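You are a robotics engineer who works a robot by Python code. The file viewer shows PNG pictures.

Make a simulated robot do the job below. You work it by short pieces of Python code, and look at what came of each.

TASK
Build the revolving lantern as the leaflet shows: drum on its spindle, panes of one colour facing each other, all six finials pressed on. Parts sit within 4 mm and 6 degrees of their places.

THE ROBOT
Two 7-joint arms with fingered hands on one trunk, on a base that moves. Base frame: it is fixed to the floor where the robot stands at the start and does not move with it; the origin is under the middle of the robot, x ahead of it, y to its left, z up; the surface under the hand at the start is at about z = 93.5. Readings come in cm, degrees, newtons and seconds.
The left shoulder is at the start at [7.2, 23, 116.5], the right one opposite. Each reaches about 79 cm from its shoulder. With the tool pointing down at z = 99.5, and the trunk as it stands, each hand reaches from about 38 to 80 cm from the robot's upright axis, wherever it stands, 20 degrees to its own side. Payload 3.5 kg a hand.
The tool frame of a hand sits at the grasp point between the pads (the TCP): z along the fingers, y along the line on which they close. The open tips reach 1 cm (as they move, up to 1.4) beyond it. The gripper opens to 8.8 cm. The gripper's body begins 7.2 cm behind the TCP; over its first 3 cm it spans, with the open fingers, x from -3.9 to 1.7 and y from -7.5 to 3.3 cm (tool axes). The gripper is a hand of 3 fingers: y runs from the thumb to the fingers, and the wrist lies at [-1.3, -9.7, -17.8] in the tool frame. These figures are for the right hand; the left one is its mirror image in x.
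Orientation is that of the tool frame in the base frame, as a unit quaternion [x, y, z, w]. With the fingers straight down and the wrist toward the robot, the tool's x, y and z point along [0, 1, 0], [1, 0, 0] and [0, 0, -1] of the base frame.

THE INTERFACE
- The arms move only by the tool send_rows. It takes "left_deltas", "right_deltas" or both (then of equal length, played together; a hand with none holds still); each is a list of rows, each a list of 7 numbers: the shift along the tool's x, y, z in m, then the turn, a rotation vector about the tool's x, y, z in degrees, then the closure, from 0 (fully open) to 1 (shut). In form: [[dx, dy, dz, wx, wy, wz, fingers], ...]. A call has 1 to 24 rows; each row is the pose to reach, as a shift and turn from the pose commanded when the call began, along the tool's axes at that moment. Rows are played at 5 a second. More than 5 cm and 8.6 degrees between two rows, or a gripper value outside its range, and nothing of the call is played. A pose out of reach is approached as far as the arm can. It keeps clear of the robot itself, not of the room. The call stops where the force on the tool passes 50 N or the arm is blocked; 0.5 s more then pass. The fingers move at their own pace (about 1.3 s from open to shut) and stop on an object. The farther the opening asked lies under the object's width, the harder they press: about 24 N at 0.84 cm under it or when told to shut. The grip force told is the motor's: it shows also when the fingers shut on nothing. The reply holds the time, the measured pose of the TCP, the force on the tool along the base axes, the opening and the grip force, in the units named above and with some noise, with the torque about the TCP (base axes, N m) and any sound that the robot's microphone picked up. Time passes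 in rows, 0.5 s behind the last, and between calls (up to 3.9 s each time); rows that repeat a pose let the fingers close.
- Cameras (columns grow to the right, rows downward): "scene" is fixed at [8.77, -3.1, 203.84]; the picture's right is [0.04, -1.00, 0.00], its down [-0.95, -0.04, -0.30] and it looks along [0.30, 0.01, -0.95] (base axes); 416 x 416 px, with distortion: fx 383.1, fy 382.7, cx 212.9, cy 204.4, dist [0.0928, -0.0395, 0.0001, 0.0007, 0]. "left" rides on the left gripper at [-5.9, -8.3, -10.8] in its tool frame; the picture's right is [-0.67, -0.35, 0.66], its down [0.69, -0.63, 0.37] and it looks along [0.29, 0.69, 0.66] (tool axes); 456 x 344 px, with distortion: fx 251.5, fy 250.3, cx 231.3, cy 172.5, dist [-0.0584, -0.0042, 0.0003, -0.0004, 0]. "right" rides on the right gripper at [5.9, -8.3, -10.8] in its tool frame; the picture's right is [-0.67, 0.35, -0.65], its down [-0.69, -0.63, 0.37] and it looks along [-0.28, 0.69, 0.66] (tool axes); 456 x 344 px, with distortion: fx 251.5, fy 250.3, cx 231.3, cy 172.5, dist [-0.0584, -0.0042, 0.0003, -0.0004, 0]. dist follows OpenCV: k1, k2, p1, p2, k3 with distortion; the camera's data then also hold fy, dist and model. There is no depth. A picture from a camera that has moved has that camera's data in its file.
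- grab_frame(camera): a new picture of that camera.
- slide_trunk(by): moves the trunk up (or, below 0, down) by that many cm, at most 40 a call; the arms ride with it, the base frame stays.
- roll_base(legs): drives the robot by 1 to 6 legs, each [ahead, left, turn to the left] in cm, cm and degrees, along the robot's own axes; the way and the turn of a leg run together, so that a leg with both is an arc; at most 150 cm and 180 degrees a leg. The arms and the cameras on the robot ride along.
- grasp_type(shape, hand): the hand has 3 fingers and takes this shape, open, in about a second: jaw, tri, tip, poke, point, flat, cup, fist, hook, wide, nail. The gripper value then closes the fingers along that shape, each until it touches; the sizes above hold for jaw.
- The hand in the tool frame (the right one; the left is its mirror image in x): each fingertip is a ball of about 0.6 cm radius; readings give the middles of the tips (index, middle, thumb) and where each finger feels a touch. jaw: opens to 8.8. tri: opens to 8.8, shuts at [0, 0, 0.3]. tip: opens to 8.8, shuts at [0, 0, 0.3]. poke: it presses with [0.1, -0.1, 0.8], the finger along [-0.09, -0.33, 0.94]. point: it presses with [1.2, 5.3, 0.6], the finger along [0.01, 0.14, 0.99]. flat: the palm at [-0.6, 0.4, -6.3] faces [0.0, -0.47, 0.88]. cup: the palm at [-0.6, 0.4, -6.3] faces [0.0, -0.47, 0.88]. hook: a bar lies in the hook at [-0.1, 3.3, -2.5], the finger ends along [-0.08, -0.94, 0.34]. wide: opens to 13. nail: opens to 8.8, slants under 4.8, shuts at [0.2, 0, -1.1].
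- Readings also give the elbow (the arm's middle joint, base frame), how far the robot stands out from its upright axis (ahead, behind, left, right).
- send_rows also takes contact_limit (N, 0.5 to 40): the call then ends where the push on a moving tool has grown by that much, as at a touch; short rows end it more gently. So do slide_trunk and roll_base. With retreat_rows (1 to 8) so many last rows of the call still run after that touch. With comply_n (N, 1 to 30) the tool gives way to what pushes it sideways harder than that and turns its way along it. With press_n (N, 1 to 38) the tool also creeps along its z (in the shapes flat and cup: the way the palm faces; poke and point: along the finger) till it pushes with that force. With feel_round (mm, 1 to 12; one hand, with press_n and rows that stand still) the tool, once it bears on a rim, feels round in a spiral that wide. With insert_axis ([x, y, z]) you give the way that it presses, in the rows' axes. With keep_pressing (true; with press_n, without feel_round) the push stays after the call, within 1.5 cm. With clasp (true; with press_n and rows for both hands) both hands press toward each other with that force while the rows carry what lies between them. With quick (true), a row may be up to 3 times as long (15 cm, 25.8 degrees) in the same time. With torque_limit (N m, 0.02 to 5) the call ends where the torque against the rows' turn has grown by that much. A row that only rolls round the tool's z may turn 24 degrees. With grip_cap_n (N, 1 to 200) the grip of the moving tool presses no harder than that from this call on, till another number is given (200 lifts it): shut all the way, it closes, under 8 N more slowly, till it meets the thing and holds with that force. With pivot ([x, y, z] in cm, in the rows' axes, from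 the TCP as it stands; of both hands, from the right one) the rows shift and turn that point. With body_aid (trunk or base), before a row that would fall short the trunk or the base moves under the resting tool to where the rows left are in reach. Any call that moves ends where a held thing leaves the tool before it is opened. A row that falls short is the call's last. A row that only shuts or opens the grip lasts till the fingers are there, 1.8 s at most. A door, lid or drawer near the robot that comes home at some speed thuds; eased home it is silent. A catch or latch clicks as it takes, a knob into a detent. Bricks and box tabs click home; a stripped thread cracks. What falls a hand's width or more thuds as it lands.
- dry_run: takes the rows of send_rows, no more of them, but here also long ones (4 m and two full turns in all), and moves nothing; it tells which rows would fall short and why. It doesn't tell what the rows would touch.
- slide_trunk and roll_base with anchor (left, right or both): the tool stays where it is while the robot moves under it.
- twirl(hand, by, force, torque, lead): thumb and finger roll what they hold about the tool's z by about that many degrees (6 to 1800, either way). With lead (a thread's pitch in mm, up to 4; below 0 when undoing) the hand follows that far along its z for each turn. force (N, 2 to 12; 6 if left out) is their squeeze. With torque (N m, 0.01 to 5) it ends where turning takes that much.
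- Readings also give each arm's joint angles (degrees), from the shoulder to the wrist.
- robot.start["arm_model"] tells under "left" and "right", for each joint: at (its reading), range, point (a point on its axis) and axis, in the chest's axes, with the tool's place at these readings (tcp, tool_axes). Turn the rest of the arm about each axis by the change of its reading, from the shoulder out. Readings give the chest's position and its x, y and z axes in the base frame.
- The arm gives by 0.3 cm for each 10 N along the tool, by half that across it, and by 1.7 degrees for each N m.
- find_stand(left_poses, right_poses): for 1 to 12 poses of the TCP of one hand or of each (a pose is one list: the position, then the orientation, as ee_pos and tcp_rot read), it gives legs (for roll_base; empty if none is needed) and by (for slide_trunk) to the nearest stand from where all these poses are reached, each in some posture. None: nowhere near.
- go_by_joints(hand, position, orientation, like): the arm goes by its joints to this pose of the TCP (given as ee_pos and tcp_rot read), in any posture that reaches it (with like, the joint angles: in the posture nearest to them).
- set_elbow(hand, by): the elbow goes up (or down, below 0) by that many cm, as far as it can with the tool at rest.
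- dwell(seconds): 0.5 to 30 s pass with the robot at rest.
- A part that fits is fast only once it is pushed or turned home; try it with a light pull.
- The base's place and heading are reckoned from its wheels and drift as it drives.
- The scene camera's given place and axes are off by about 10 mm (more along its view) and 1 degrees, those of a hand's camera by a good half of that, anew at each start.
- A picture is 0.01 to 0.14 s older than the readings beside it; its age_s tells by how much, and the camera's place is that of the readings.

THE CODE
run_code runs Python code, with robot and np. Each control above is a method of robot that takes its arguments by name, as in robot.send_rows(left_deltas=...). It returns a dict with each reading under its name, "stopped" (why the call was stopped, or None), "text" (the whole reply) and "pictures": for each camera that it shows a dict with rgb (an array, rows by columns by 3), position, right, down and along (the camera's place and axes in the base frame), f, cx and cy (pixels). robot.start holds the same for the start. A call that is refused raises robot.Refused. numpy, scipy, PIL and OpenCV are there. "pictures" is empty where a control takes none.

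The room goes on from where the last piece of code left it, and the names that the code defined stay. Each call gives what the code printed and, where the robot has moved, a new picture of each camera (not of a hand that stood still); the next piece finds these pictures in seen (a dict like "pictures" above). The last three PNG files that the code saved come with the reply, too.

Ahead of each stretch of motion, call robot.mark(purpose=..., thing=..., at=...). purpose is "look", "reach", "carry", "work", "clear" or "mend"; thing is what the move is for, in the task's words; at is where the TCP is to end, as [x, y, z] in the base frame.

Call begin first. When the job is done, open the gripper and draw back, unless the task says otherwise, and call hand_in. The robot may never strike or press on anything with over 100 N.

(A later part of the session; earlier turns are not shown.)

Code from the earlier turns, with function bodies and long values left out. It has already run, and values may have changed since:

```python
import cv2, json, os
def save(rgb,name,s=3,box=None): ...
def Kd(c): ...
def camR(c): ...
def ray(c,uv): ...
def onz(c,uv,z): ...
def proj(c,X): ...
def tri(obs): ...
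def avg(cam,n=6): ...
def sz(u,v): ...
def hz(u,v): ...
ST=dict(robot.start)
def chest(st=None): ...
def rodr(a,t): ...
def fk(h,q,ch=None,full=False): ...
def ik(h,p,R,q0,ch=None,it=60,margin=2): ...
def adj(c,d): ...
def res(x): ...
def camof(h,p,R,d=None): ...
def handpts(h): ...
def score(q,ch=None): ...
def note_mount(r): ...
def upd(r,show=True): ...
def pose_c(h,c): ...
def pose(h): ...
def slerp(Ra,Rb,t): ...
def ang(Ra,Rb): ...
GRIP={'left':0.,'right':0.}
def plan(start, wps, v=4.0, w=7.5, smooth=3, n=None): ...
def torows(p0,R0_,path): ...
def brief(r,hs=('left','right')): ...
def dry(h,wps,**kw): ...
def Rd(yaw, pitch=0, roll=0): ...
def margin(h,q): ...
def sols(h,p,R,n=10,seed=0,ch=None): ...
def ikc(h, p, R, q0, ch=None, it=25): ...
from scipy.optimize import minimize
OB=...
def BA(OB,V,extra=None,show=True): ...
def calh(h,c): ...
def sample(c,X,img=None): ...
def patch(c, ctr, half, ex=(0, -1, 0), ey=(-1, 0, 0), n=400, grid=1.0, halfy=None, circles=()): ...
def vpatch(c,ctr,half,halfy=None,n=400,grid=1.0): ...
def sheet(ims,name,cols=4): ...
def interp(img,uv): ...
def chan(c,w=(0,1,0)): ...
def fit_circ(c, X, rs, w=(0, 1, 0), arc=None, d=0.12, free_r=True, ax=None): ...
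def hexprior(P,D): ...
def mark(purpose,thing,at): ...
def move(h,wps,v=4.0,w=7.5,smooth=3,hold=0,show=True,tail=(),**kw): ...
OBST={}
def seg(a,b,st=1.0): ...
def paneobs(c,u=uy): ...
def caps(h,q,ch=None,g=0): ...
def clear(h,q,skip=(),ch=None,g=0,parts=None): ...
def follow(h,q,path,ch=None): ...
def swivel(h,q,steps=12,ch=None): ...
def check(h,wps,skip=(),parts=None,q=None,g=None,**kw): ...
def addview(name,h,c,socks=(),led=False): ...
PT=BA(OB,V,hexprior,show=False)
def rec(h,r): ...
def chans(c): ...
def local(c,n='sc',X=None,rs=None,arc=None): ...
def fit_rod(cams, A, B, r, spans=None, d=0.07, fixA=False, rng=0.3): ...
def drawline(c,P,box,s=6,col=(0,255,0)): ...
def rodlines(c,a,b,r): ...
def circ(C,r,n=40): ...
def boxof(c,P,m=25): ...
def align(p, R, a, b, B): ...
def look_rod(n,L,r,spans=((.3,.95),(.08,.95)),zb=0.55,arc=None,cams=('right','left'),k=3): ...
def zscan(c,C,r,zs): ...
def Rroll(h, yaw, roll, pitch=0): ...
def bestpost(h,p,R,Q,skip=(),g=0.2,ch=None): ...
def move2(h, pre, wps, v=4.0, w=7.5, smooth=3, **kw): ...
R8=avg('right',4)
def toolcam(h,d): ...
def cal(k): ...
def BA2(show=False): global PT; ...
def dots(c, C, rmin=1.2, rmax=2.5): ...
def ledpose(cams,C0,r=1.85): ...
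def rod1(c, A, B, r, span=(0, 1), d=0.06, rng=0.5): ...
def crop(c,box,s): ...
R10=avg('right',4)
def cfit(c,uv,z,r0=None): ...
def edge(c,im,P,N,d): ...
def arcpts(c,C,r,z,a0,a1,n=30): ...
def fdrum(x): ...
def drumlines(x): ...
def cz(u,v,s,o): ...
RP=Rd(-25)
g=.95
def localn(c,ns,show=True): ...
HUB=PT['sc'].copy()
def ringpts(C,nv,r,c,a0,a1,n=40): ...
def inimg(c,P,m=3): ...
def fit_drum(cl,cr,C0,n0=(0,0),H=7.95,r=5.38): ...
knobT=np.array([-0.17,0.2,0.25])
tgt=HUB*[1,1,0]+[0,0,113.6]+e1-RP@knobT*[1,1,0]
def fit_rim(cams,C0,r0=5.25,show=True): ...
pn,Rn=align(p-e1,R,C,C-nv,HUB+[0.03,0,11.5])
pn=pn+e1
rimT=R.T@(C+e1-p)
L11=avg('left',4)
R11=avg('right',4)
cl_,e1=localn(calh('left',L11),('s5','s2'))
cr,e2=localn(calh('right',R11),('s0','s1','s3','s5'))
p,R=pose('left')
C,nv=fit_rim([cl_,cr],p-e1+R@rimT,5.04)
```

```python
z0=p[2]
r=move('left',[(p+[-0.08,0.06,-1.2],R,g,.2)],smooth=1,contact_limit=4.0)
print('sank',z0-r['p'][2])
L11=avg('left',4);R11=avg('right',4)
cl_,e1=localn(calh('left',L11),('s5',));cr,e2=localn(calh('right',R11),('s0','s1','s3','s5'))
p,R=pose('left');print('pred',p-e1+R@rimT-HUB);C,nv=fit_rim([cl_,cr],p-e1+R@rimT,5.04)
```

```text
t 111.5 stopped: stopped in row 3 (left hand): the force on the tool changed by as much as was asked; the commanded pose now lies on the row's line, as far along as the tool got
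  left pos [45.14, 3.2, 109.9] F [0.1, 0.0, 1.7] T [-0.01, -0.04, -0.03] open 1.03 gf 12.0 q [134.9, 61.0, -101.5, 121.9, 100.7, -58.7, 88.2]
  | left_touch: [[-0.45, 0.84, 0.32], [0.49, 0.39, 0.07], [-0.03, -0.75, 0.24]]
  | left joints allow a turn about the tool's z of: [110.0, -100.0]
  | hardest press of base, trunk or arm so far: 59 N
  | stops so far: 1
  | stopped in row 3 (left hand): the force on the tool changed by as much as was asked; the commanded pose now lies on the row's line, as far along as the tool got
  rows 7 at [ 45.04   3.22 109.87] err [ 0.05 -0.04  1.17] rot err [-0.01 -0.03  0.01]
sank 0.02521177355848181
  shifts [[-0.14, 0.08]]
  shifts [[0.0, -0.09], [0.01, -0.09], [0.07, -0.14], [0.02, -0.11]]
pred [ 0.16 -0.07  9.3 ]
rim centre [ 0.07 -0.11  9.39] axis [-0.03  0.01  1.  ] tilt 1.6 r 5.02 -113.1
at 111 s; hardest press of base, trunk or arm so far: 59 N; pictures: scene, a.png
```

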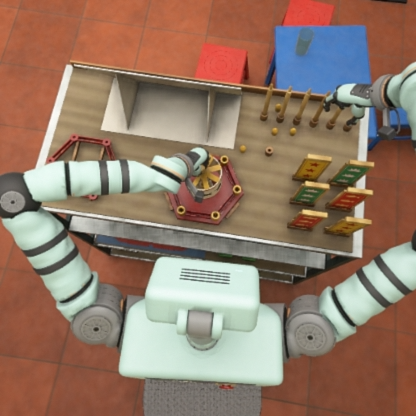

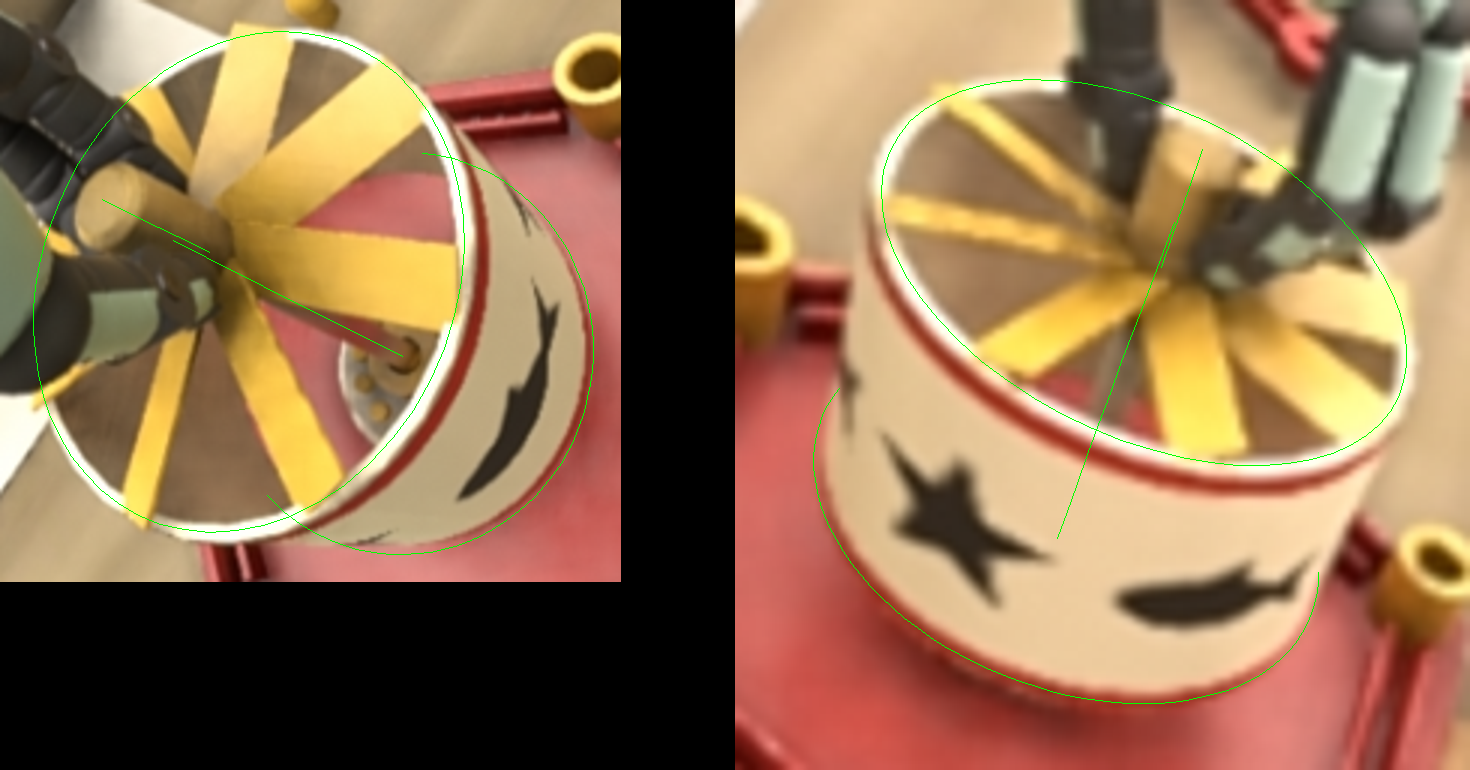

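```python
OBST['drum']=np.concatenate([circ(HUB+[0,0,z],5.2,20) for z in (1.5,5,9.4)]+[seg(HUB+[0,0,9],HUB+[0,0,12.4])])
PARKL=np.array([43,32,122.]);RPL=Rd(-62)
wps=[(p+[0,0,5],R,.55,2.),(p+[0,5,10],Rd(-32),.55),(PARKL,RPL,.55)]
q,cl,e=check('left',wps,skip=('drum','spindle'),g=.55)
mark('clear','drum',PARKL)
r=move2('left',[.75,.55],wps)
L12=avg('left',4);R12=avg('right',4)
cl_,e1=localn(calh('left',L12),('s1','s2','s3','s4'));cr,e2=localn(calh('right',R12),('s0','s1','s3','s5'))
C,nv=fit_rim([cl_,cr],HUB+[0,0,9.3],5.04)
save(L12['rgb'],'l.png',3)
```

```text
check left rows 13 ikerr 0.02 margin 2 dq 39 clear (np.float64(12.4), 'thumb2', 's3') q [  75.   87.  -19.   94.  162. -120.   20.] elbow [ 20.  50. 120.]
t 117.5 stopped: None
  left pos [43.05, 31.95, 121.95] F [-1.1, -0.6, 0.4] T [0.0, 0.02, -0.01] open 3.87 gf 0.1 q [77.7, 89.9, -24.1, 94.2, 162.4, -116.6, 16.4]
  | left joints allow a turn about the tool's z of: [0.0, -150.0]
  | hardest press of base, trunk or arm so far: 59 N
  | stops so far: 1
  rows 15 at [ 42.93  32.04 121.91] err [-0.07  0.04 -0.09]
  shifts [[-0.17, 0.21], [-0.15, 0.19], [-0.14, 0.19], [-0.11, 0.22]]
  shifts [[-0.21, 0.05], [-0.2, 0.04], [-0.14, 0.03], [-0.17, 0.06]]
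rim centre [ 0.01 -0.01  9.34] axis [-0. -0.  1.] tilt 0.2 r 5.03 -82.8
at 118 s; hardest press of base, trunk or arm so far: 59 N; pictures: scene, left, a.png, l.png
```

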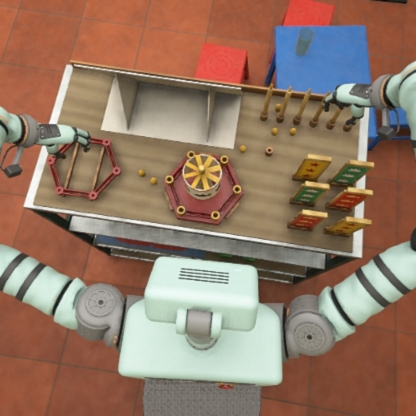

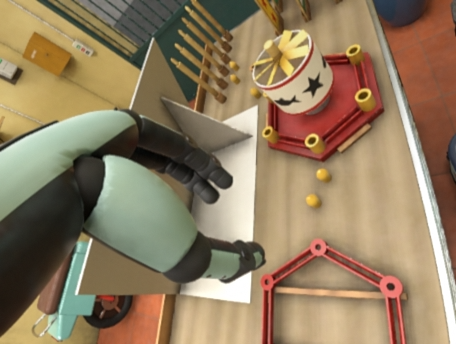

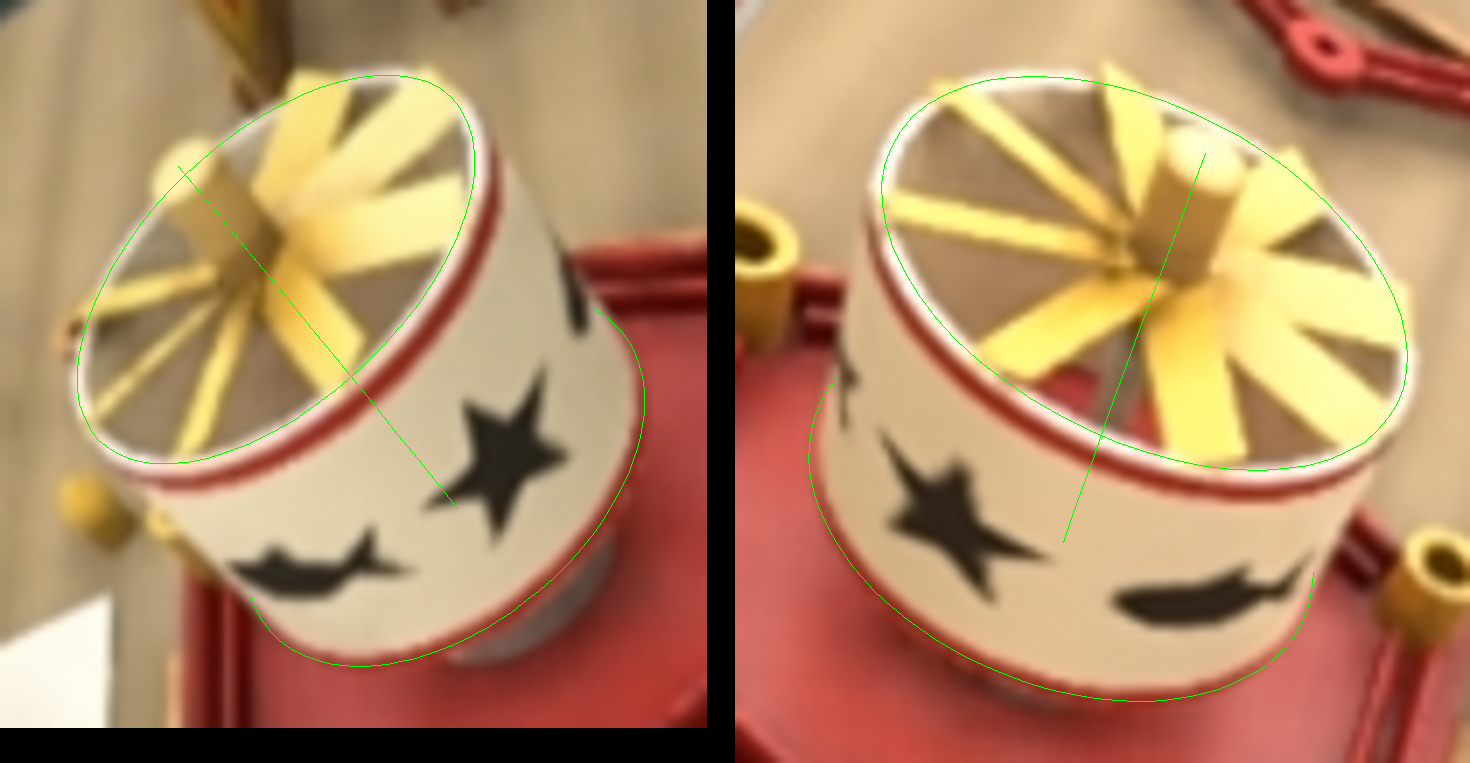

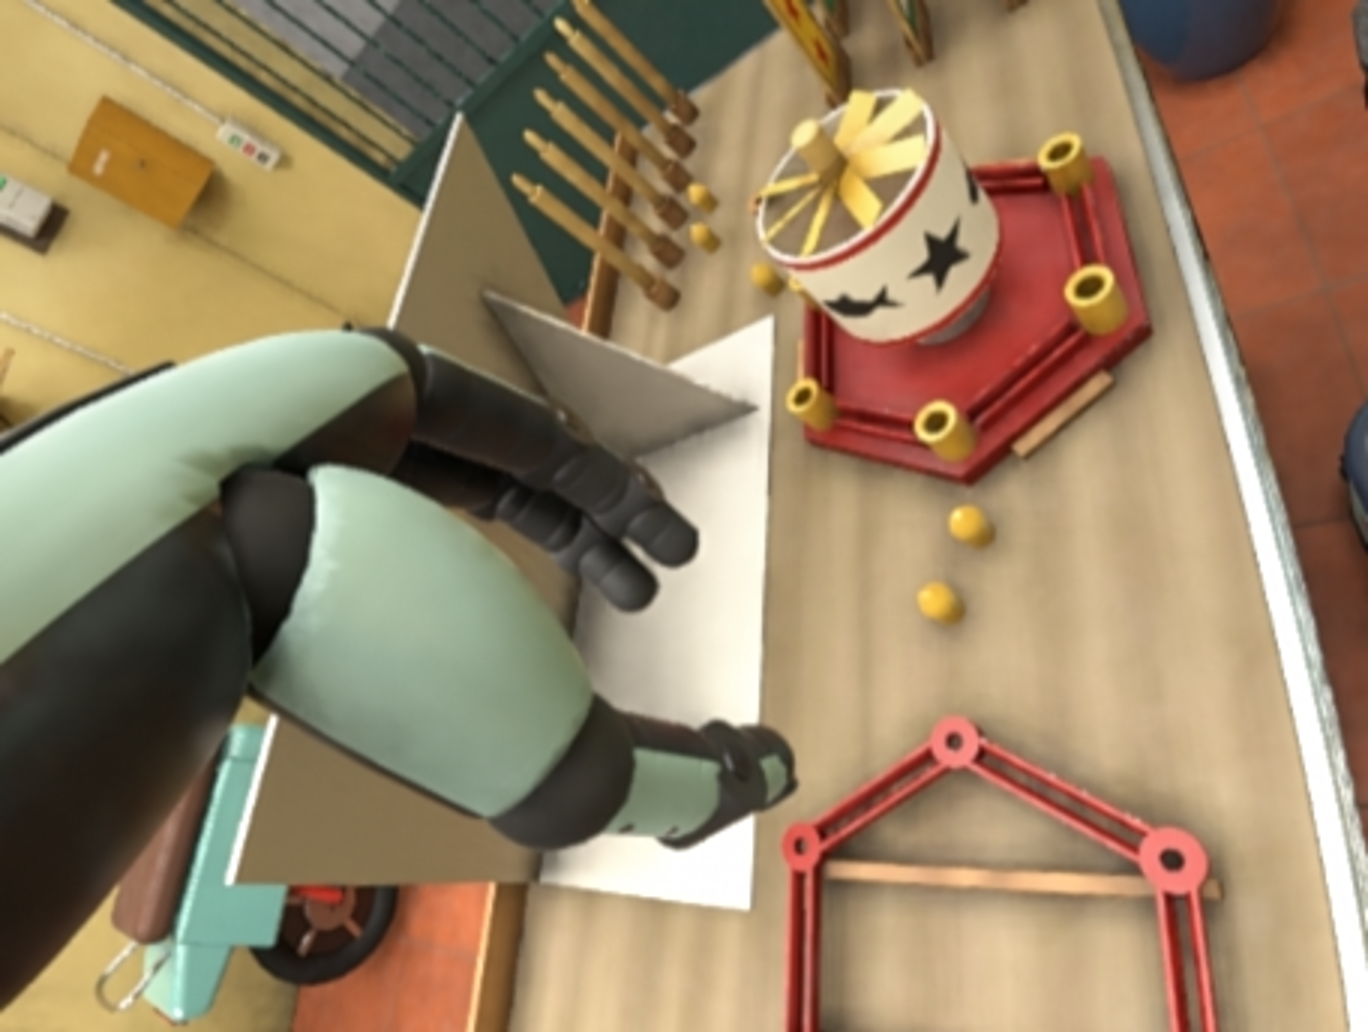

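```python
for nm,c in (('R8',R8),('R10',R10),('R11',R11),('R12',R12)):
    g1=cv2.cvtColor(R8['rgb'],cv2.COLOR_RGB2GRAY);g2=cv2.cvtColor(c['rgb'],cv2.COLOR_RGB2GRAY)
    pts=np.float32([OB[n]['R8'] for n in ('snr','brace','f1','f2','p5','s5','s3')]).reshape(-1,1,2)
    p2,st,_=cv2.calcOpticalFlowPyrLK(g1,g2,pts,None,winSize=(13,13),maxLevel=1)
    pr=np.array([proj(calh('right',c),PT[n])[0]-proj(calh('right',R8),PT[n])[0] for n in ('snr','brace','f1','f2','p5','s5','s3')])
    print(nm,pose_c('right',c)[0],((p2-pts).reshape(-1,2)-pr).round(2).tolist())
P=np.array([PT['p%d'%i] for i in range(1,6)]);k=np.arange(5);A=np.polyfit(k,P,1);POST=np.array([A[0]*i+A[1] for i in range(6)]);POST[:,2]=112.55;print(POST,P-POST[:5])
cr=calh('right',R12)
sheet([vpatch(cr,POST[i]*[1,1,0]+[0,0,103],2,11,n=180) for i in (0,1,3,4)]+[vpatch(calh('left',L12),POST[i]*[1,1,0]+[0,0,103],2,11,n=180) for i in (0,2,5)],'a.png',7)
```

```text
R8 [ 52.17 -27.22 127.7 ] [[0.0, 0.0], [0.0, 0.0], [0.0, 0.0], [0.0, 0.0], [0.0, 0.0], [0.0, 0.0], [0.0, 0.0]]
R10 [ 52.35 -27.13 127.61] [[0.85, 0.39], [0.8, 0.44], [1.01, 0.04], [0.84, 0.04], [0.76, -0.65], [1.39, 0.27], [1.19, 0.77]]
R11 [ 52.27 -27.26 127.63] [[0.64, 0.45], [0.68, 0.65], [0.79, 0.11], [0.83, 0.2], [0.84, -0.28], [0.78, 0.54], [0.57, 0.74]]
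R12 [ 52.19 -26.99 127.67] [[-0.19, -0.32], [-0.44, -0.23], [-0.31, -0.6], [-0.23, -0.75], [-0.79, -1.35], [-0.39, -0.71], [-0.56, -0.51]]
[[ 69.92 -14.63 112.55]
 [ 69.38 -19.78 112.55]
 [ 68.84 -24.92 112.55]
 [ 68.3  -30.07 112.55]
 [ 67.76 -35.22 112.55]
 [ 67.23 -40.36 112.55]] [[-0.1   0.03  0.03]
 [ 0.11 -0.03 -0.11]
 [ 0.05 -0.03 -0.  ]
 [-0.02  0.01  0.01]
 [-0.04  0.01  0.2 ]]
at 118 s; hardest press of base, trunk or arm so far: 59 N; pictures: a.png
```

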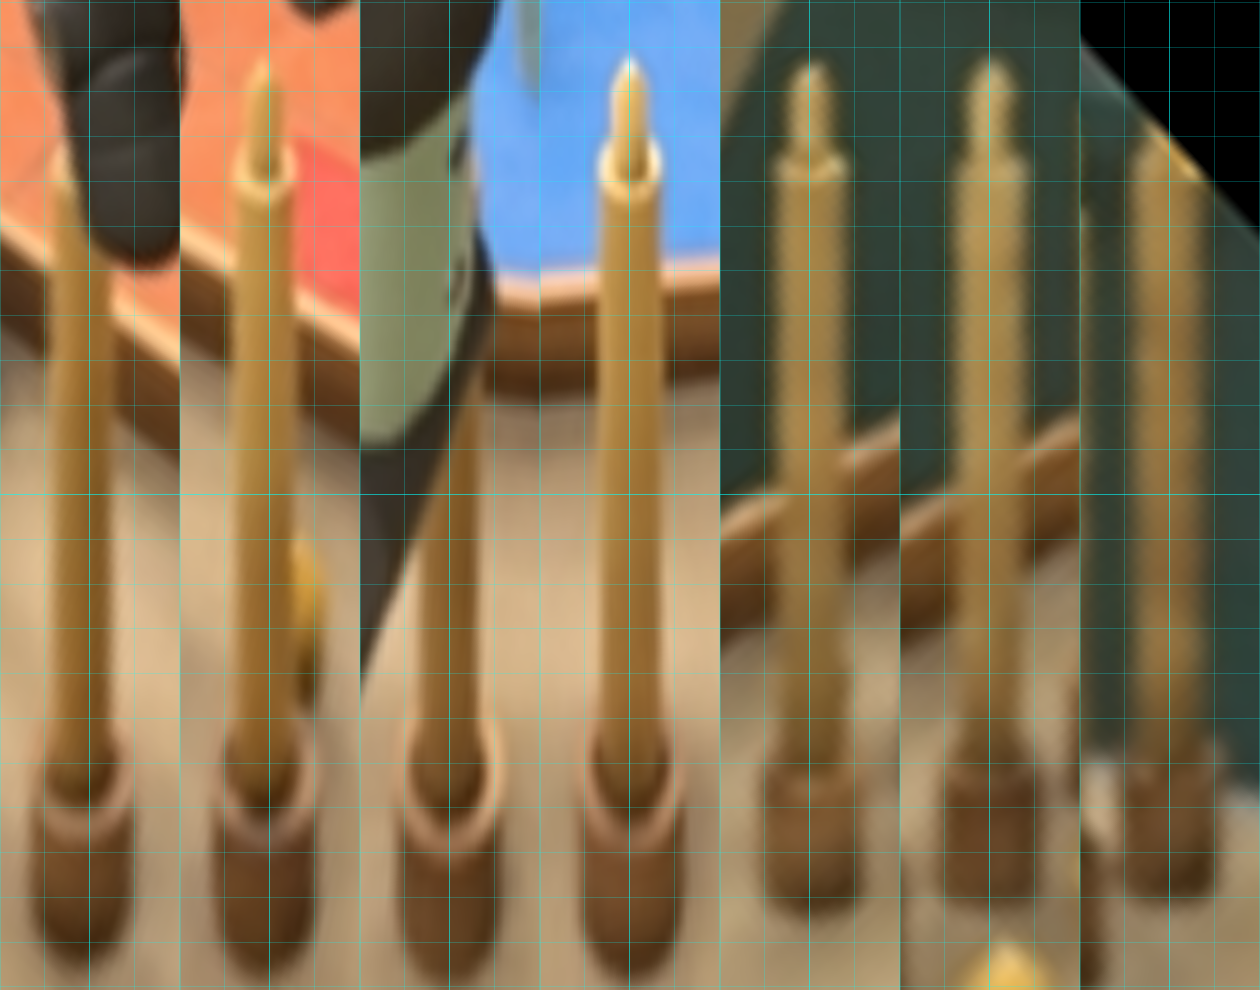

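```python
EST={};MEAS={}
for h in ('left','right'): EST[h]=MEAS[h]=pose(h)
EST['right']=(EST['right'][0]-e2,EST['right'][1]);EST['left']=(EST['left'][0]-e1,EST['left'][1])
def go(h,wps,pre=(),tail=(),v=4.0,w=7.5,smooth=3,skip=(),parts=None,minclear=0.8,nocheck=False,quiet=False,**kw):
    p0,R0_=EST[h];g0=pre[-1] if pre else GRIP[h]
    path=[(p0,R0_,x) for x in pre]+plan((p0,R0_,g0),wps,v,w,smooth);path+=[(path[-1][0],path[-1][1],x) for x in tail]
    if not nocheck:
        q=np.array(ST[h+'_joint angles']);f=follow(h,q,path)
        cl=min((clear(h,a,skip,g=gg,parts=parts) for a,e,gg in f),key=lambda x:x[0]);mg=min(margin(h,a) for a,_,_ in f[2:] or f)
        dq=max(np.abs(b[0]-a[0]).max() for a,b in zip([(q,)]+f[:-1],f));er=max(e for _,e,_ in f)
        print('plan',len(path),'rows, clear',cl,'margin %.0f dq %.0f'%(mg,dq))
        assert cl[0]>=minclear and er<.15 and dq<20 and mg>3,(cl,er,dq,mg)
    off=EST[h][0]-MEAS[h][0];nc=int(np.ceil(len(path)/24));n=int(np.ceil(len(path)/nc))
    while path:
        sg,path=path[:n],path[n:]
        r=upd(robot.send_rows(**{h+'_deltas':torows(p0,R0_,sg)},**kw));GRIP[h]=sg[-1][2];p0,R0_=sg[-1][:2]
        if r['stopped']: break
    p,R=rec(h,r);MEAS[h]=(p,R);r['p']=p;r['R']=R
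    if r['stopped'] or np.linalg.norm(p-p0)>0.8: EST[h]=(p+0.6*off,R)
    else: EST[h]=(p0+0.35*(p-p0),slerp(R0_,R,.5))
    print(' t',r['time'],'stop:',(r['stopped'] or '-')[:75],'| at',p,'err',p-wps[-1][0],'F',r[h+'_force'],'open',r[h+'_opening'],'gf',r[h+'_grip_force'],'touch',r.get(h+'_touch'))
    for l in r['text'].split('\n'):
        if any(k in l for k in ('leant','sound','click','heard','thud','short','left the','slip','slid')): print('  |',l)
    return r
def see(h,n=3):
    c=avg(h,n);MEAS[h]=pose_c(h,c);return calh(h,c)
for i in range(6): OBST['p%d'%(i+1)]=seg(POST[i],POST[i]-[0,0,18])
OBST['lefthand']=np.concatenate([seg(a,b) for k,(a,b,r_) in caps('left',ST['left_joint angles'],g=.55).items()])
ZG=108.9;SOCK=[PT['s%d'%i] for i in range(6)]
ORDER=[2,1,0,3,4,5];YP=[12,10,8,5,0,-5];YS={2:40,1:35,0:25,3:45,4:40,5:30}
def carry_wps(i,pg,Rg,Rs,tgt,g=1.):
    s=ORDER[i];zc=ZG+7.0
    w=[(pg+[0,0,3],Rg,g,1.2),(pg+[0,0,6.5],Rg,g,2.5)]
    a=np.array([62.5,pg[1]+1.5,zc]);w.append((a,slerp(Rg,Rs,.2),g))
    if i>=3: w.append((np.array([57,-19,zc+.5]),slerp(Rg,Rs,.45),g))
    via={2:[(55,-6),(54.5,5),(52,10.5)],1:[(55,-6),(54.5,2)],0:[(55,-8)],3:[(45,-10),(36.5,-4),(35.3,3)],4:[(45,-10),(38.5,-5.5)],5:[]}[s]
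    for k,xy in enumerate(via): w.append((np.r_[xy,zc],slerp(Rg,Rs,.55+.45*(k+1)/(len(via)+1)),g))
    return w+[(tgt+[0,0,1.2],Rs,g),(tgt,Rs,g,.8)]
q=np.array(ST['right_joint angles']);OB0=dict(OBST)
for i in range(6):
    Rg=Rroll('right',YP[i],10);pg=np.r_[POST[i,:2],ZG];s=ORDER[i];Rs=Rroll('right',YS[s],10);tgt=SOCK[s]+[0,0,14.4+.9]
    print('post',i+1,'socket',s)
    pre=[] if i==0 else [(fk('right',q)[0]+[0,0,6.5],fk('right',q)[1],.6),(np.array([56,-16,120.]),slerp(fk('right',q)[1],Rg,.7),.6)]
    q,_,_=check('right',pre+[(pg+[-1.5,0,7.5],Rg,.6),(pg+[0,0,4.5],Rg,.62,2.),(pg,Rg,.66,1.5)],q=q,skip=('p%d'%(i+1),)+(('q%d'%ORDER[i-1],) if i else ()),g=.6)
    del OBST['p%d'%(i+1)];w=carry_wps(i,pg,Rg,Rs,tgt)
    q,_,_=check('right',w+[(tgt-[0,0,3.7],Rs,1.)],q=q,g=.9)
    print('   post clearance',min((round(np.linalg.norm(P[:,None]-seg(a+[0,0,3.6],a-[0,0,14.4])[None],axis=2).min()-.68,1),n) for a,_,_ in plan((pg,Rg,1),w)[4:-2] for n,P in OBST.items()))
    OBST['q%d'%s]=seg(SOCK[s],SOCK[s]+[0,0,15.3])
OBST=OB0
```

```text
post 1 socket 2
check right rows 13 ikerr 0.01 margin 4 dq 7 clear (np.float64(1.6), 'body', 'p2') q [114.  48. -98.  56. 129. -59.  37.] elbow [ 35. -32. 126.]
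check right rows 19 ikerr 0.01 margin 30 dq 11 clear (np.float64(0.6), 'fing', 'stand') q [133.  35. -98.  94. 118. -48.  64.] elbow [ 32. -23. 134.]
   post clearance (np.float64(1.1), 's2')
post 2 socket 1
check right rows 20 ikerr 0.01 margin 29 dq 9 clear (np.float64(1.6), 'body', 'p3') q [ 113.   54. -100.   60.  130.  -58.   34.] elbow [ 34. -35. 126.]
check right rows 17 ikerr 0.01 margin 29 dq 10 clear (np.float64(1.5), 'fing', 'stand') q [127.  40. -98.  84. 123. -51.  52.] elbow [ 34. -26. 131.]
   post clearance (np.float64(1.1), 's1')
post 3 socket 0
check right rows 18 ikerr 0.01 margin 28 dq 8 clear (np.float64(1.7), 'body', 'p4') q [ 113.   60. -101.   61.  132.  -58.   31.] elbow [ 32. -38. 126.]
check right rows 16 ikerr 0.01 margin 28 dq 10 clear (np.float64(2.0), 'body', 'p4') q [ 130.   56. -104.  101.  115.  -50.   63.] elbow [ 30. -34. 133.]
   post clearance (np.float64(1.1), 's0')
post 4 socket 3
check right rows 17 ikerr 0.01 margin 26 dq 8 clear (np.float64(1.8), 'body', 'p5') q [ 112.   65. -102.   61.  134.  -59.   28.] elbow [ 31. -40. 126.]
check right rows 23 ikerr 0.01 margin 17 dq 9 clear (np.float64(2.1), 'body', 'p5') q [139.  46. -98. 117. 110. -44.  75.] elbow [ 29. -28. 137.]
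   post clearance (np.float64(1.1), 's3')
post 5 socket 4
check right rows 22 ikerr 0.01 margin 27 dq 7 clear (np.float64(2.0), 'body', 'p6') q [ 111.   69. -103.   59.  133.  -59.   28.] elbow [ 29. -42. 126.]
check right rows 21 ikerr 0.01 margin 12 dq 9 clear (np.float64(2.3), 'body', 'p6') q [ 138.   66. -100.  132.  109.  -47.   76.] elbow [ 26. -38. 135.]
   post clearance (np.float64(1.1), 's4')
post 6 socket 5
check right rows 22 ikerr 0.01 margin 13 dq 8 clear (np.float64(2.9), 'fing2', 'drum') q [ 111.   71. -104.   56.  135.  -60.   27.] elbow [ 28. -43. 125.]
check right rows 20 ikerr 0.01 margin 21 dq 10 clear (np.float64(3.7), 'fing2', 'drum') q [ 134.   72. -104.  123.  112.  -50.   67.] elbow [ 25. -41. 133.]
   post clearance (np.float64(1.0), 's5')
at 118 s; hardest press of base, trunk or arm so far: 59 N; pictures: none, as the robot has not moved
```

```python
def carry_wps(i,pg,Rg,Rs,tgt,g=1.):
    s=ORDER[i];zc=ZG+7.0
    w=[(pg+[0,0,3],Rg,g,1.2),(pg+[0,0,6.5],Rg,g,2.5)]
    a=np.array([61.5,pg[1]+(0 if i==0 else 1.5),zc]);w.append((a,slerp(Rg,Rs,.2),g))
    if i>=3: w.append((np.array([56,-19,zc+.5]),slerp(Rg,Rs,.45),g))
    via={2:[(54,-8),(54,4.5),(52,10.5)],1:[(54,-8),(54.2,2)],0:[(54.5,-9)],3:[(45,-10),(36.5,-4),(35.3,3)],4:[(45,-10),(38.5,-5.5)],5:[]}[s]
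    for k,xy in enumerate(via): w.append((np.r_[xy,zc],slerp(Rg,Rs,.55+.45*(k+1)/(len(via)+1)),g))
    return w+[(tgt+[0,0,1.2],Rs,g),(tgt,Rs,g,.8)]
GT=np.array([0.04,-0.07,0.25])
def post_seen(i,c):
    # where the post stands, by its silhouette and its holder's rim
    P=POST[i]*[1,1,0];n,x,s=rod1(c,P+[0,0,105],P+[0,0,98],.68,rng=.5)
    v=c['position']-P;h0=np.degrees(np.arctan2(v[1],v[0]))
    C,uv,rr,s2=fit_circ(c,P+[0,0,96.95]+n*x[1],[(1.1,-1)],w=(1,0,0),arc=h0+np.linspace(-110,110,30),d=.07,free_r=False)
    m=np.cross([0,0,1],n);d=(C-P)@m;top=P+n*(x[0]+(x[0]-x[1])*.5)+m*d
    print('  post sideways',x,'depth %.2f'%d,'scores %.1f %.1f'%(s,s2),'-> offset',(top-P)[:2])
    im=drawline(c,rodlines(c,P+n*x[0]+m*d+[0,0,105],P+n*x[1]+m*d+[0,0,98],.68)+[circ(C,1.1)],(110,160,290,310),5);im.save('a.png')
    return top
def reach_post(i,pre=(),first=()):
    Rg=Rroll('right',YP[i],10);pg=np.r_[POST[i,:2],ZG-.25]-Rg@GT
    mark('reach','post',pg)
    r=go('right',list(first)+[(pg+[-1.5,0,7.5],Rg,.55),(pg+[0,0,4.5],Rg,.6,2.),(pg,Rg,.64,1.5)],pre=pre,skip=('p%d'%(i+1),)+(('q%d'%ORDER[i-1],) if i else ()))
    c=see('right');top=post_seen(i,c);p,R=MEAS['right'];d=(top-(p+R@GT))*[1,1,0];print('  post from pinch',d[:2],'in tool',R.T@d)
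    return d
d=reach_post(0)
```

```text
plan 13 rows, clear (np.float64(1.5), 'body', 'p2') margin 14 dq 7
 t 121.0 stop: - | at [ 69.88 -14.76 109.07] err [-0.13 -0.07  0.18] F [0.2, 0.5, 0.4] open 3.31 gf 0.0 touch None
  post sideways [0.06 0.01] depth -0.03 scores 9.2 5.3 -> offset [-0.05 -0.08]
  post from pinch [ 0.08 -0.01] in tool [-0.03  0.07 -0.  ]
at 121 s; hardest press of base, trunk or arm so far: 59 N; pictures: scene, right, a.png
```

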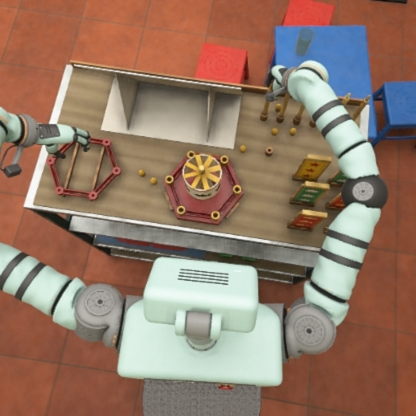

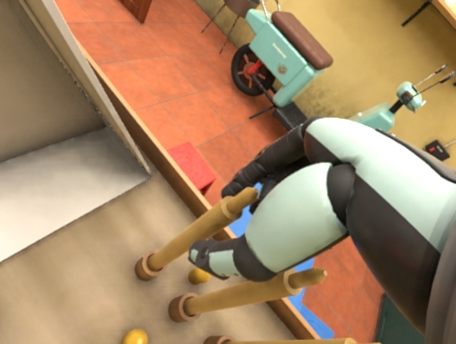

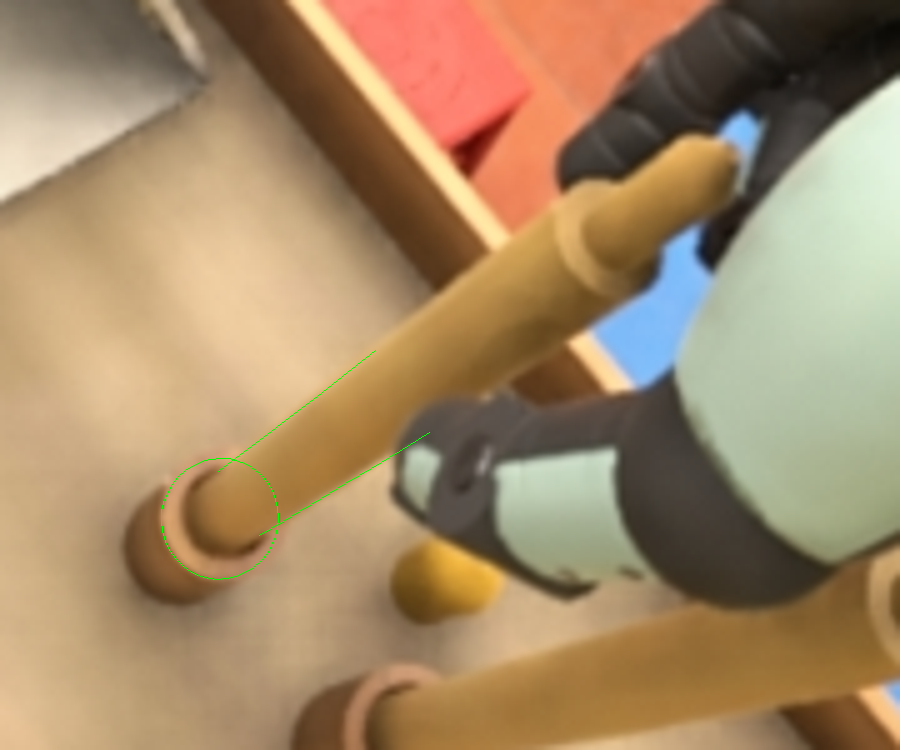

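```python
def grip_post(i,d):
    p,R=EST['right'];dd=d if np.linalg.norm(d)>.1 else d*0
    r=go('right',[(p+dd,R,.76)],smooth=1,tail=(.86,1.,1.,1.),nocheck=True,grip_cap_n=10)
    print('  tips',r['right_fingertips']);return r
def touchmid(r,h='right'):
    t=r[h+'_touch'];return (np.array(t[0],float)+np.array(t[2],float))/2
r=grip_post(0,d);print(type(r['right_touch']),r['right_touch'])
c=see('right');post_seen(0,c)
```

```text
t 123.3 stop: - | at [ 69.88 -14.74 109.06] err [-0.08 -0.02  0.1 ] F [0.7, 0.2, -0.1] open 1.12 gf 10.1 touch [[0.11, 0.68, 0.27], None, [-0.04, -0.73, 0.2]]
  tips [[0.07, 0.97, 0.33], [-0.69, -0.27, -4.39], [0.06, -1.14, 0.22]]
<class 'list'> [[0.11, 0.68, 0.27], None, [-0.04, -0.73, 0.2]]
  post sideways [0.06 0.05] depth -0.01 scores 9.9 4.7 -> offset [-0.02 -0.06]
at 123 s; hardest press of base, trunk or arm so far: 59 N; pictures: scene, right, a.png
```

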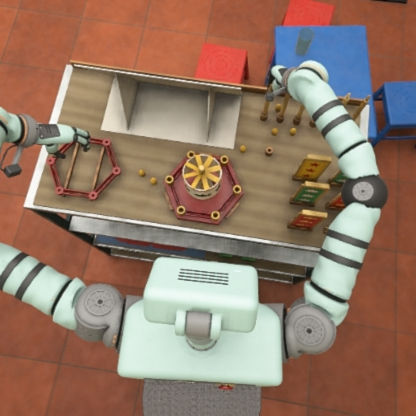

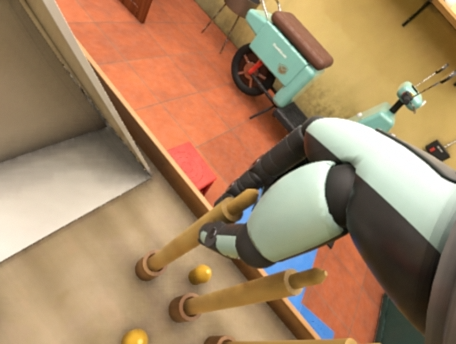

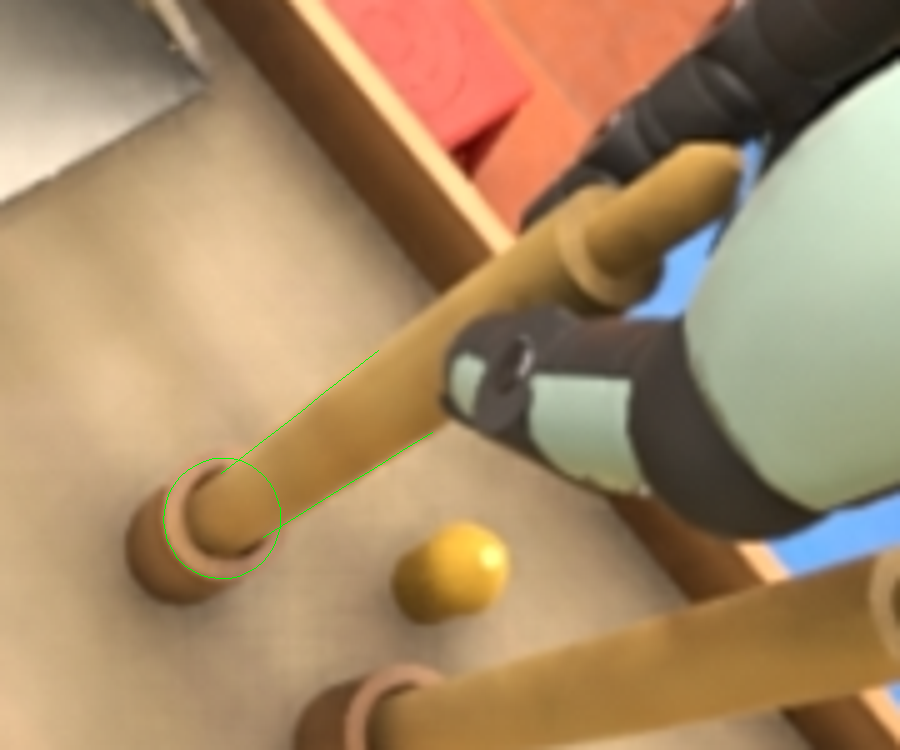

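```python
FOOT={'t':None}
def carry_post(i,tilt=0.):
    pg,Rg=EST['right'];s=ORDER[i];OBST.pop('p%d'%(i+1),None)
    L=(pg+Rg@GT)[2]-94.5;FOOT['L']=L
    Rs=Rroll('right',YS[s],10);up=Rs.T@[0,0,1.]
    if FOOT['t'] is not None:
        up=FOOT['t'];_,Rs=align(np.zeros(3),Rs,Rs@up,np.zeros(3),np.zeros(3))
    tgt=SOCK[s]+[0,0,1.0+L]-Rs@GT
    mark('carry','post',tgt-[0,0,3.8])
    return go('right',carry_wps(i,pg,Rg,Rs,tgt))
def fit_post(cams,G,L,f0,r=.69,own=0):
    # G: grasp point; the foot lies L from it. Fits the foot's xy.
    ims=[chans(c) for c in cams]
    def foot(x): return np.r_[x,G[2]-np.sqrt(L*L-np.sum((x-G[:2])**2))]
    def f(x):
        b=foot(x);s=0;u=(G-b)/L
        for j,(c,im) in enumerate(zip(cams,ims)):
            P=b+(G-b)*np.linspace(.03,.6,30)[:,None];n=np.cross(u,b-c['position']);n/=np.linalg.norm(n)
            s+=(edge(c,im,P+n*r,n,.07).mean()+edge(c,im,P-n*r,n,.07).mean())*(1 if j==own else .6)
            if j==own:
                P,U=ringpts(b,u,r-.03,c,-70,70,20);s+=edge(c,im,P,U,.07).mean()
        return -s
    g=np.arange(-1.2,1.21,.15);x0=np.array(min(([f0[0]+a,f0[1]+b] for a in g for b in g),key=lambda x:f(np.array(x))))
    s=minimize(f,x0,method='Nelder-Mead',options=dict(initial_simplex=np.r_[[x0],x0+np.eye(2)*0.05],xatol=2e-3,fatol=1e-3))
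    return foot(s.x),-s.fun
VIS={2:('s2','s3'),1:('s1',),0:('s0','s5'),3:('s3',),4:('s4',),5:('s5',)}
def sock_arc(c,s):
    v=c['position']-SOCK[s];return np.degrees(np.arctan2(v[1],v[0]))+np.linspace(-120,120,36)
def measure_post(i,r):
    s=ORDER[i];c=see('right');p,R=MEAS['right'];cl0=see('left')
    cr,e=local(c,'s%d'%s,arc=sock_arc(c,s),rs=[(1.18,-1)])
    cl_,el=localn(cl0,[n for n in ('s1','s2','s3','s4') if 'q'+n[1] not in OBST and n!='s%d'%s] or ['s%d'%s],show=False)
    p=p-e;G=p+R@GT;L=FOOT['L']
    b,sc=fit_post([cr],G,L,SOCK[s]);print('  cam shift',e[:2],'top',(G-SOCK[s])[:2],'foot (own camera)',b-SOCK[s],round(sc,1))
    n,x,s2=rod1(cl_,G-(G-b)*.1,b+(G-b)*(.05 if s not in(0,5) else .5),.69,rng=.5);print('  left camera sees it sideways off by',x,n[:2],round(s2,1))
    sheet([drawline(c,rodlines(c,G,b,.69)+[circ(SOCK[s],1.18),circ(b,.66)],boxof(c,[seg(G,b)]),6) for c in (cr,cl_)],'a.png')
    return p,R,G,b,(n,x)
r=carry_post(0);m=measure_post(0,r)
```

```text
plan 19 rows, clear (np.float64(2.0), 'body', 'p2') margin 31 dq 12
 t 127.6 stop: - | at [ 46.    12.76 114.23] err [-0.15 -0.07 -0.07] F [0.3, 0.0, -0.2] open 1.13 gf 10.1 touch [[0.17, 0.64, 0.31], None, [0.03, -0.73, 0.11]]
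  cam shift [-0.04  0.02] top [-0.11 -0.09] foot (own camera) [-0.49 -0.26  0.93] 16.6
  left camera sees it sideways off by [-0.06  0.16] [-0.89 -0.46] 8.1
at 128 s; hardest press of base, trunk or arm so far: 59 N; pictures: scene, right, a.png
```

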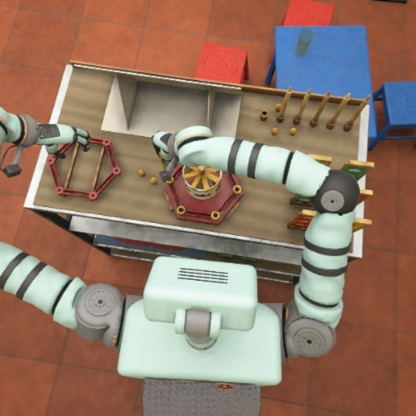

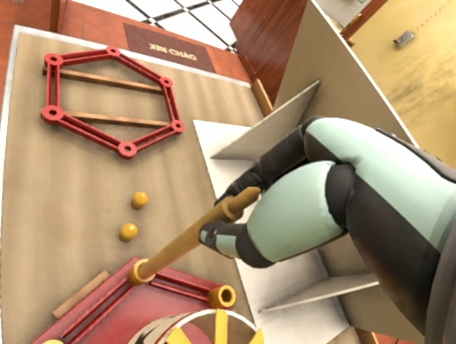

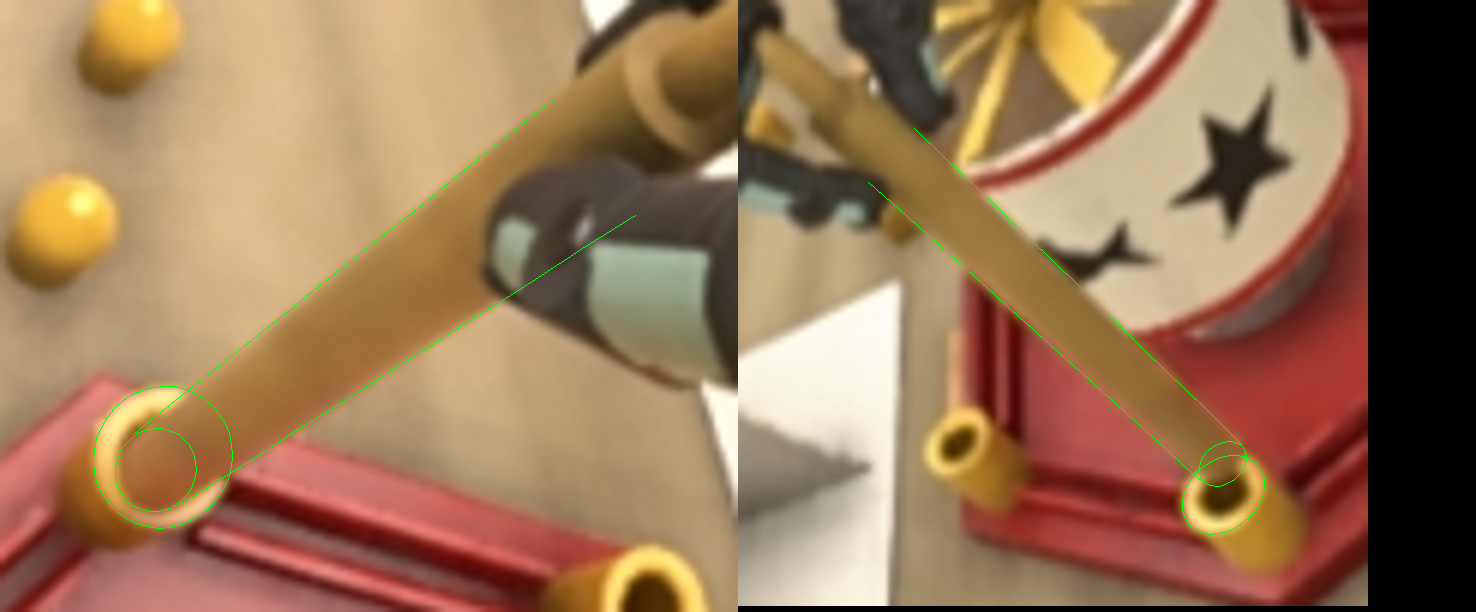

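```python
p,R,G,b,(n,x)=m;b=b+n*x[1]*.75
FOOT['t']=R.T@((G-b)/np.linalg.norm(G-b));print(FOOT['t'],R.T@[0,0,1.])
pn,Rn=align(p,R,G,b,SOCK[2]+[0,0,.4]);EST['right']=(p,R)
r=go('right',[(pn,Rn,1.)],v=.4,w=1.2,smooth=2,nocheck=True);m=measure_post(0,r)
```

```text
[ 0.16  0.03 -0.99] [ 0.17 -0.   -0.98]
 t 128.7 stop: - | at [ 46.12  12.93 113.79] err [-0.02  0.1   0.09] F [0.6, -0.7, -0.7] open 1.13 gf 10.2 touch [[0.11, 0.74, 0.31], None, [0.0, -0.7, 0.13]]
  cam shift [0.   0.23] top [-0.02 -0.12] foot (own camera) [-0.25 -0.11  0.49] 20.9
  left camera sees it sideways off by [-0.14 -0.42] [-0.89 -0.45] 8.0
at 129 s; hardest press of base, trunk or arm so far: 59 N; pictures: scene, right, a.png
```

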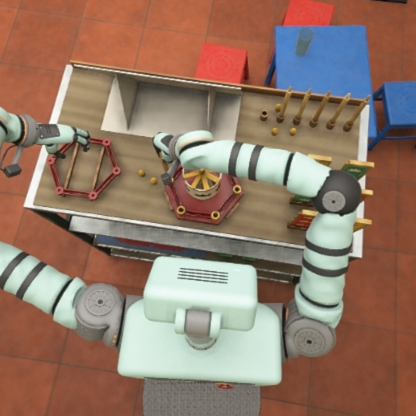

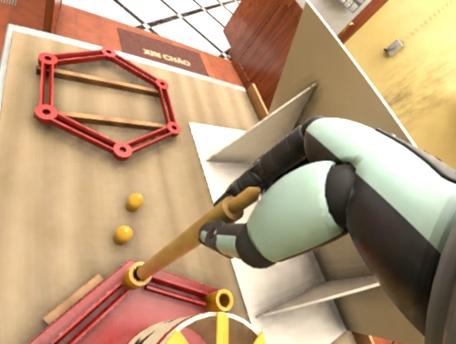

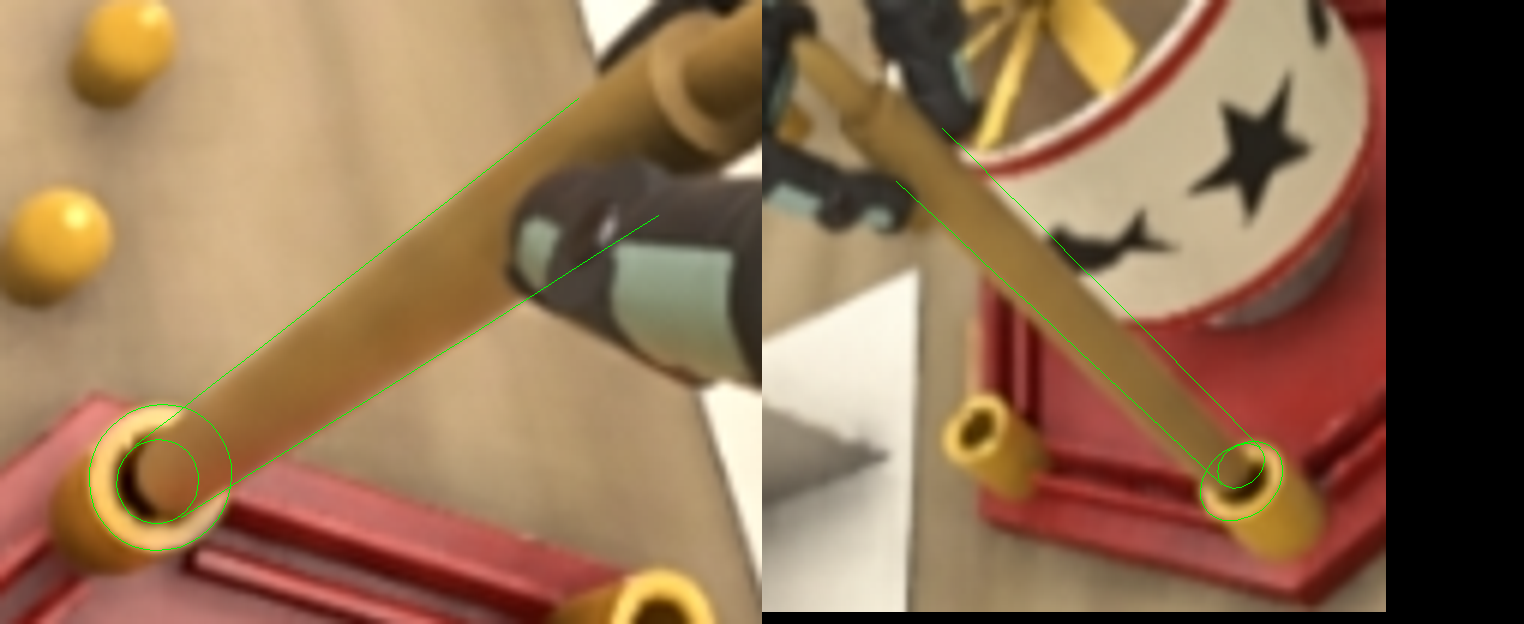

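```python
def col(c,im,P): uv=proj(c,P);return np.array([interp(i,uv) for i in im]).T
def cedge(c,im,P,N,d,din):
    ref=col(c,im,P-N*din);o=col(c,im,P+N*d);i=col(c,im,P-N*d)
    return np.sqrt(np.clip(np.linalg.norm(o-ref,axis=1)-np.linalg.norm(i-ref,axis=1),0,None)+.5)
TAN=np.sqrt(np.array([165,122,58.])+10)*12
def fit_post(cams,G,L,f0,r=.69,spans=None,rng=1.05):
    ims=[chans(c) for c in cams]
    def foot(x): return np.r_[x,G[2]-np.sqrt(L*L-np.sum((x-G[:2])**2))]
    def f(x):
        b=foot(x);s=0;u=(G-b)/L
        for j,(c,im) in enumerate(zip(cams,ims)):
            P=b+(G-b)*np.linspace(*(spans[j] if spans else (.03,.6)),30)[:,None];n=np.cross(u,b-c['position']);n/=np.linalg.norm(n);d=.07 if j==0 else .14
            s+=cedge(c,im,P+n*r,n,d,.3).mean()+cedge(c,im,P-n*r,-n,d,.3).mean()
            if j==0:
                P,U=ringpts(b,u,r-.06,c,-70,70,20);w=np.exp(-(np.linalg.norm(col(c,im,P-U*.2)-TAN,axis=1)/45)**2)
                s+=(cedge(c,im,P,U,.07,.3)*w).mean()
        return -s
    g=np.arange(-rng,rng+.01,.15);x0=np.array(min(([f0[0]+a,f0[1]+b] for a in g for b in g),key=lambda x:f(np.array(x))))
    s=minimize(f,x0,method='Nelder-Mead',options=dict(initial_simplex=np.r_[[x0],x0+np.eye(2)*0.05],xatol=2e-3,fatol=1e-3))
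    return foot(s.x),-s.fun
def measure_post(i,r=None):
    s=ORDER[i];c=see('right');p,R=MEAS['right'];cl0=see('left')
    cr,e=local(c,'s%d'%s,arc=sock_arc(c,s),rs=[(1.18,-1)])
    ns=[n for n in ('s1','s2','s3','s4') if 'q'+n[1] not in OBST and n!='s%d'%s]
    E=[local(cl0,n,arc=sock_arc(cl0,int(n[1])),rs=[(1.18,-1)])[1] for n in (('s%d'%s,) if s in (1,2,3,4) else ('s2','s3'))]
    cl_=dict(cl0);cl_['position']=cl0['position']-np.mean(E,0)
    p=p-e;G=p+R@GT;L=FOOT['L']
    b1,sc=fit_post([cr],G,L,SOCK[s]);print('  cam shifts',e[:2],np.mean(E,0)[:2],'top',(G-SOCK[s])[:2],'foot (own camera)',b1-SOCK[s],round(sc,1))
    b,sc=fit_post([cr,cl_],G,L,b1,spans=[(.03,.6),(.03,.8) if s not in (0,5) else (.5,.9)],rng=.45);print('  both cameras',b-SOCK[s],round(sc,1))
    sheet([drawline(c,rodlines(c,G,b,.69)+[circ(SOCK[s],1.18),circ(b,.63)],boxof(c,[seg(G,b)]),6) for c in (cr,cl_)],'a.png')
    return p,R,G,b,b1
m=measure_post(0)
```

```text
cam shifts [0.   0.23] [-0.01  0.1 ] top [-0.02 -0.12] foot (own camera) [ 0.03 -0.05  0.49] 18.1
  both cameras [ 0.04 -0.04  0.49] 26.5
at 129 s; hardest press of base, trunk or arm so far: 59 N; pictures: a.png
```

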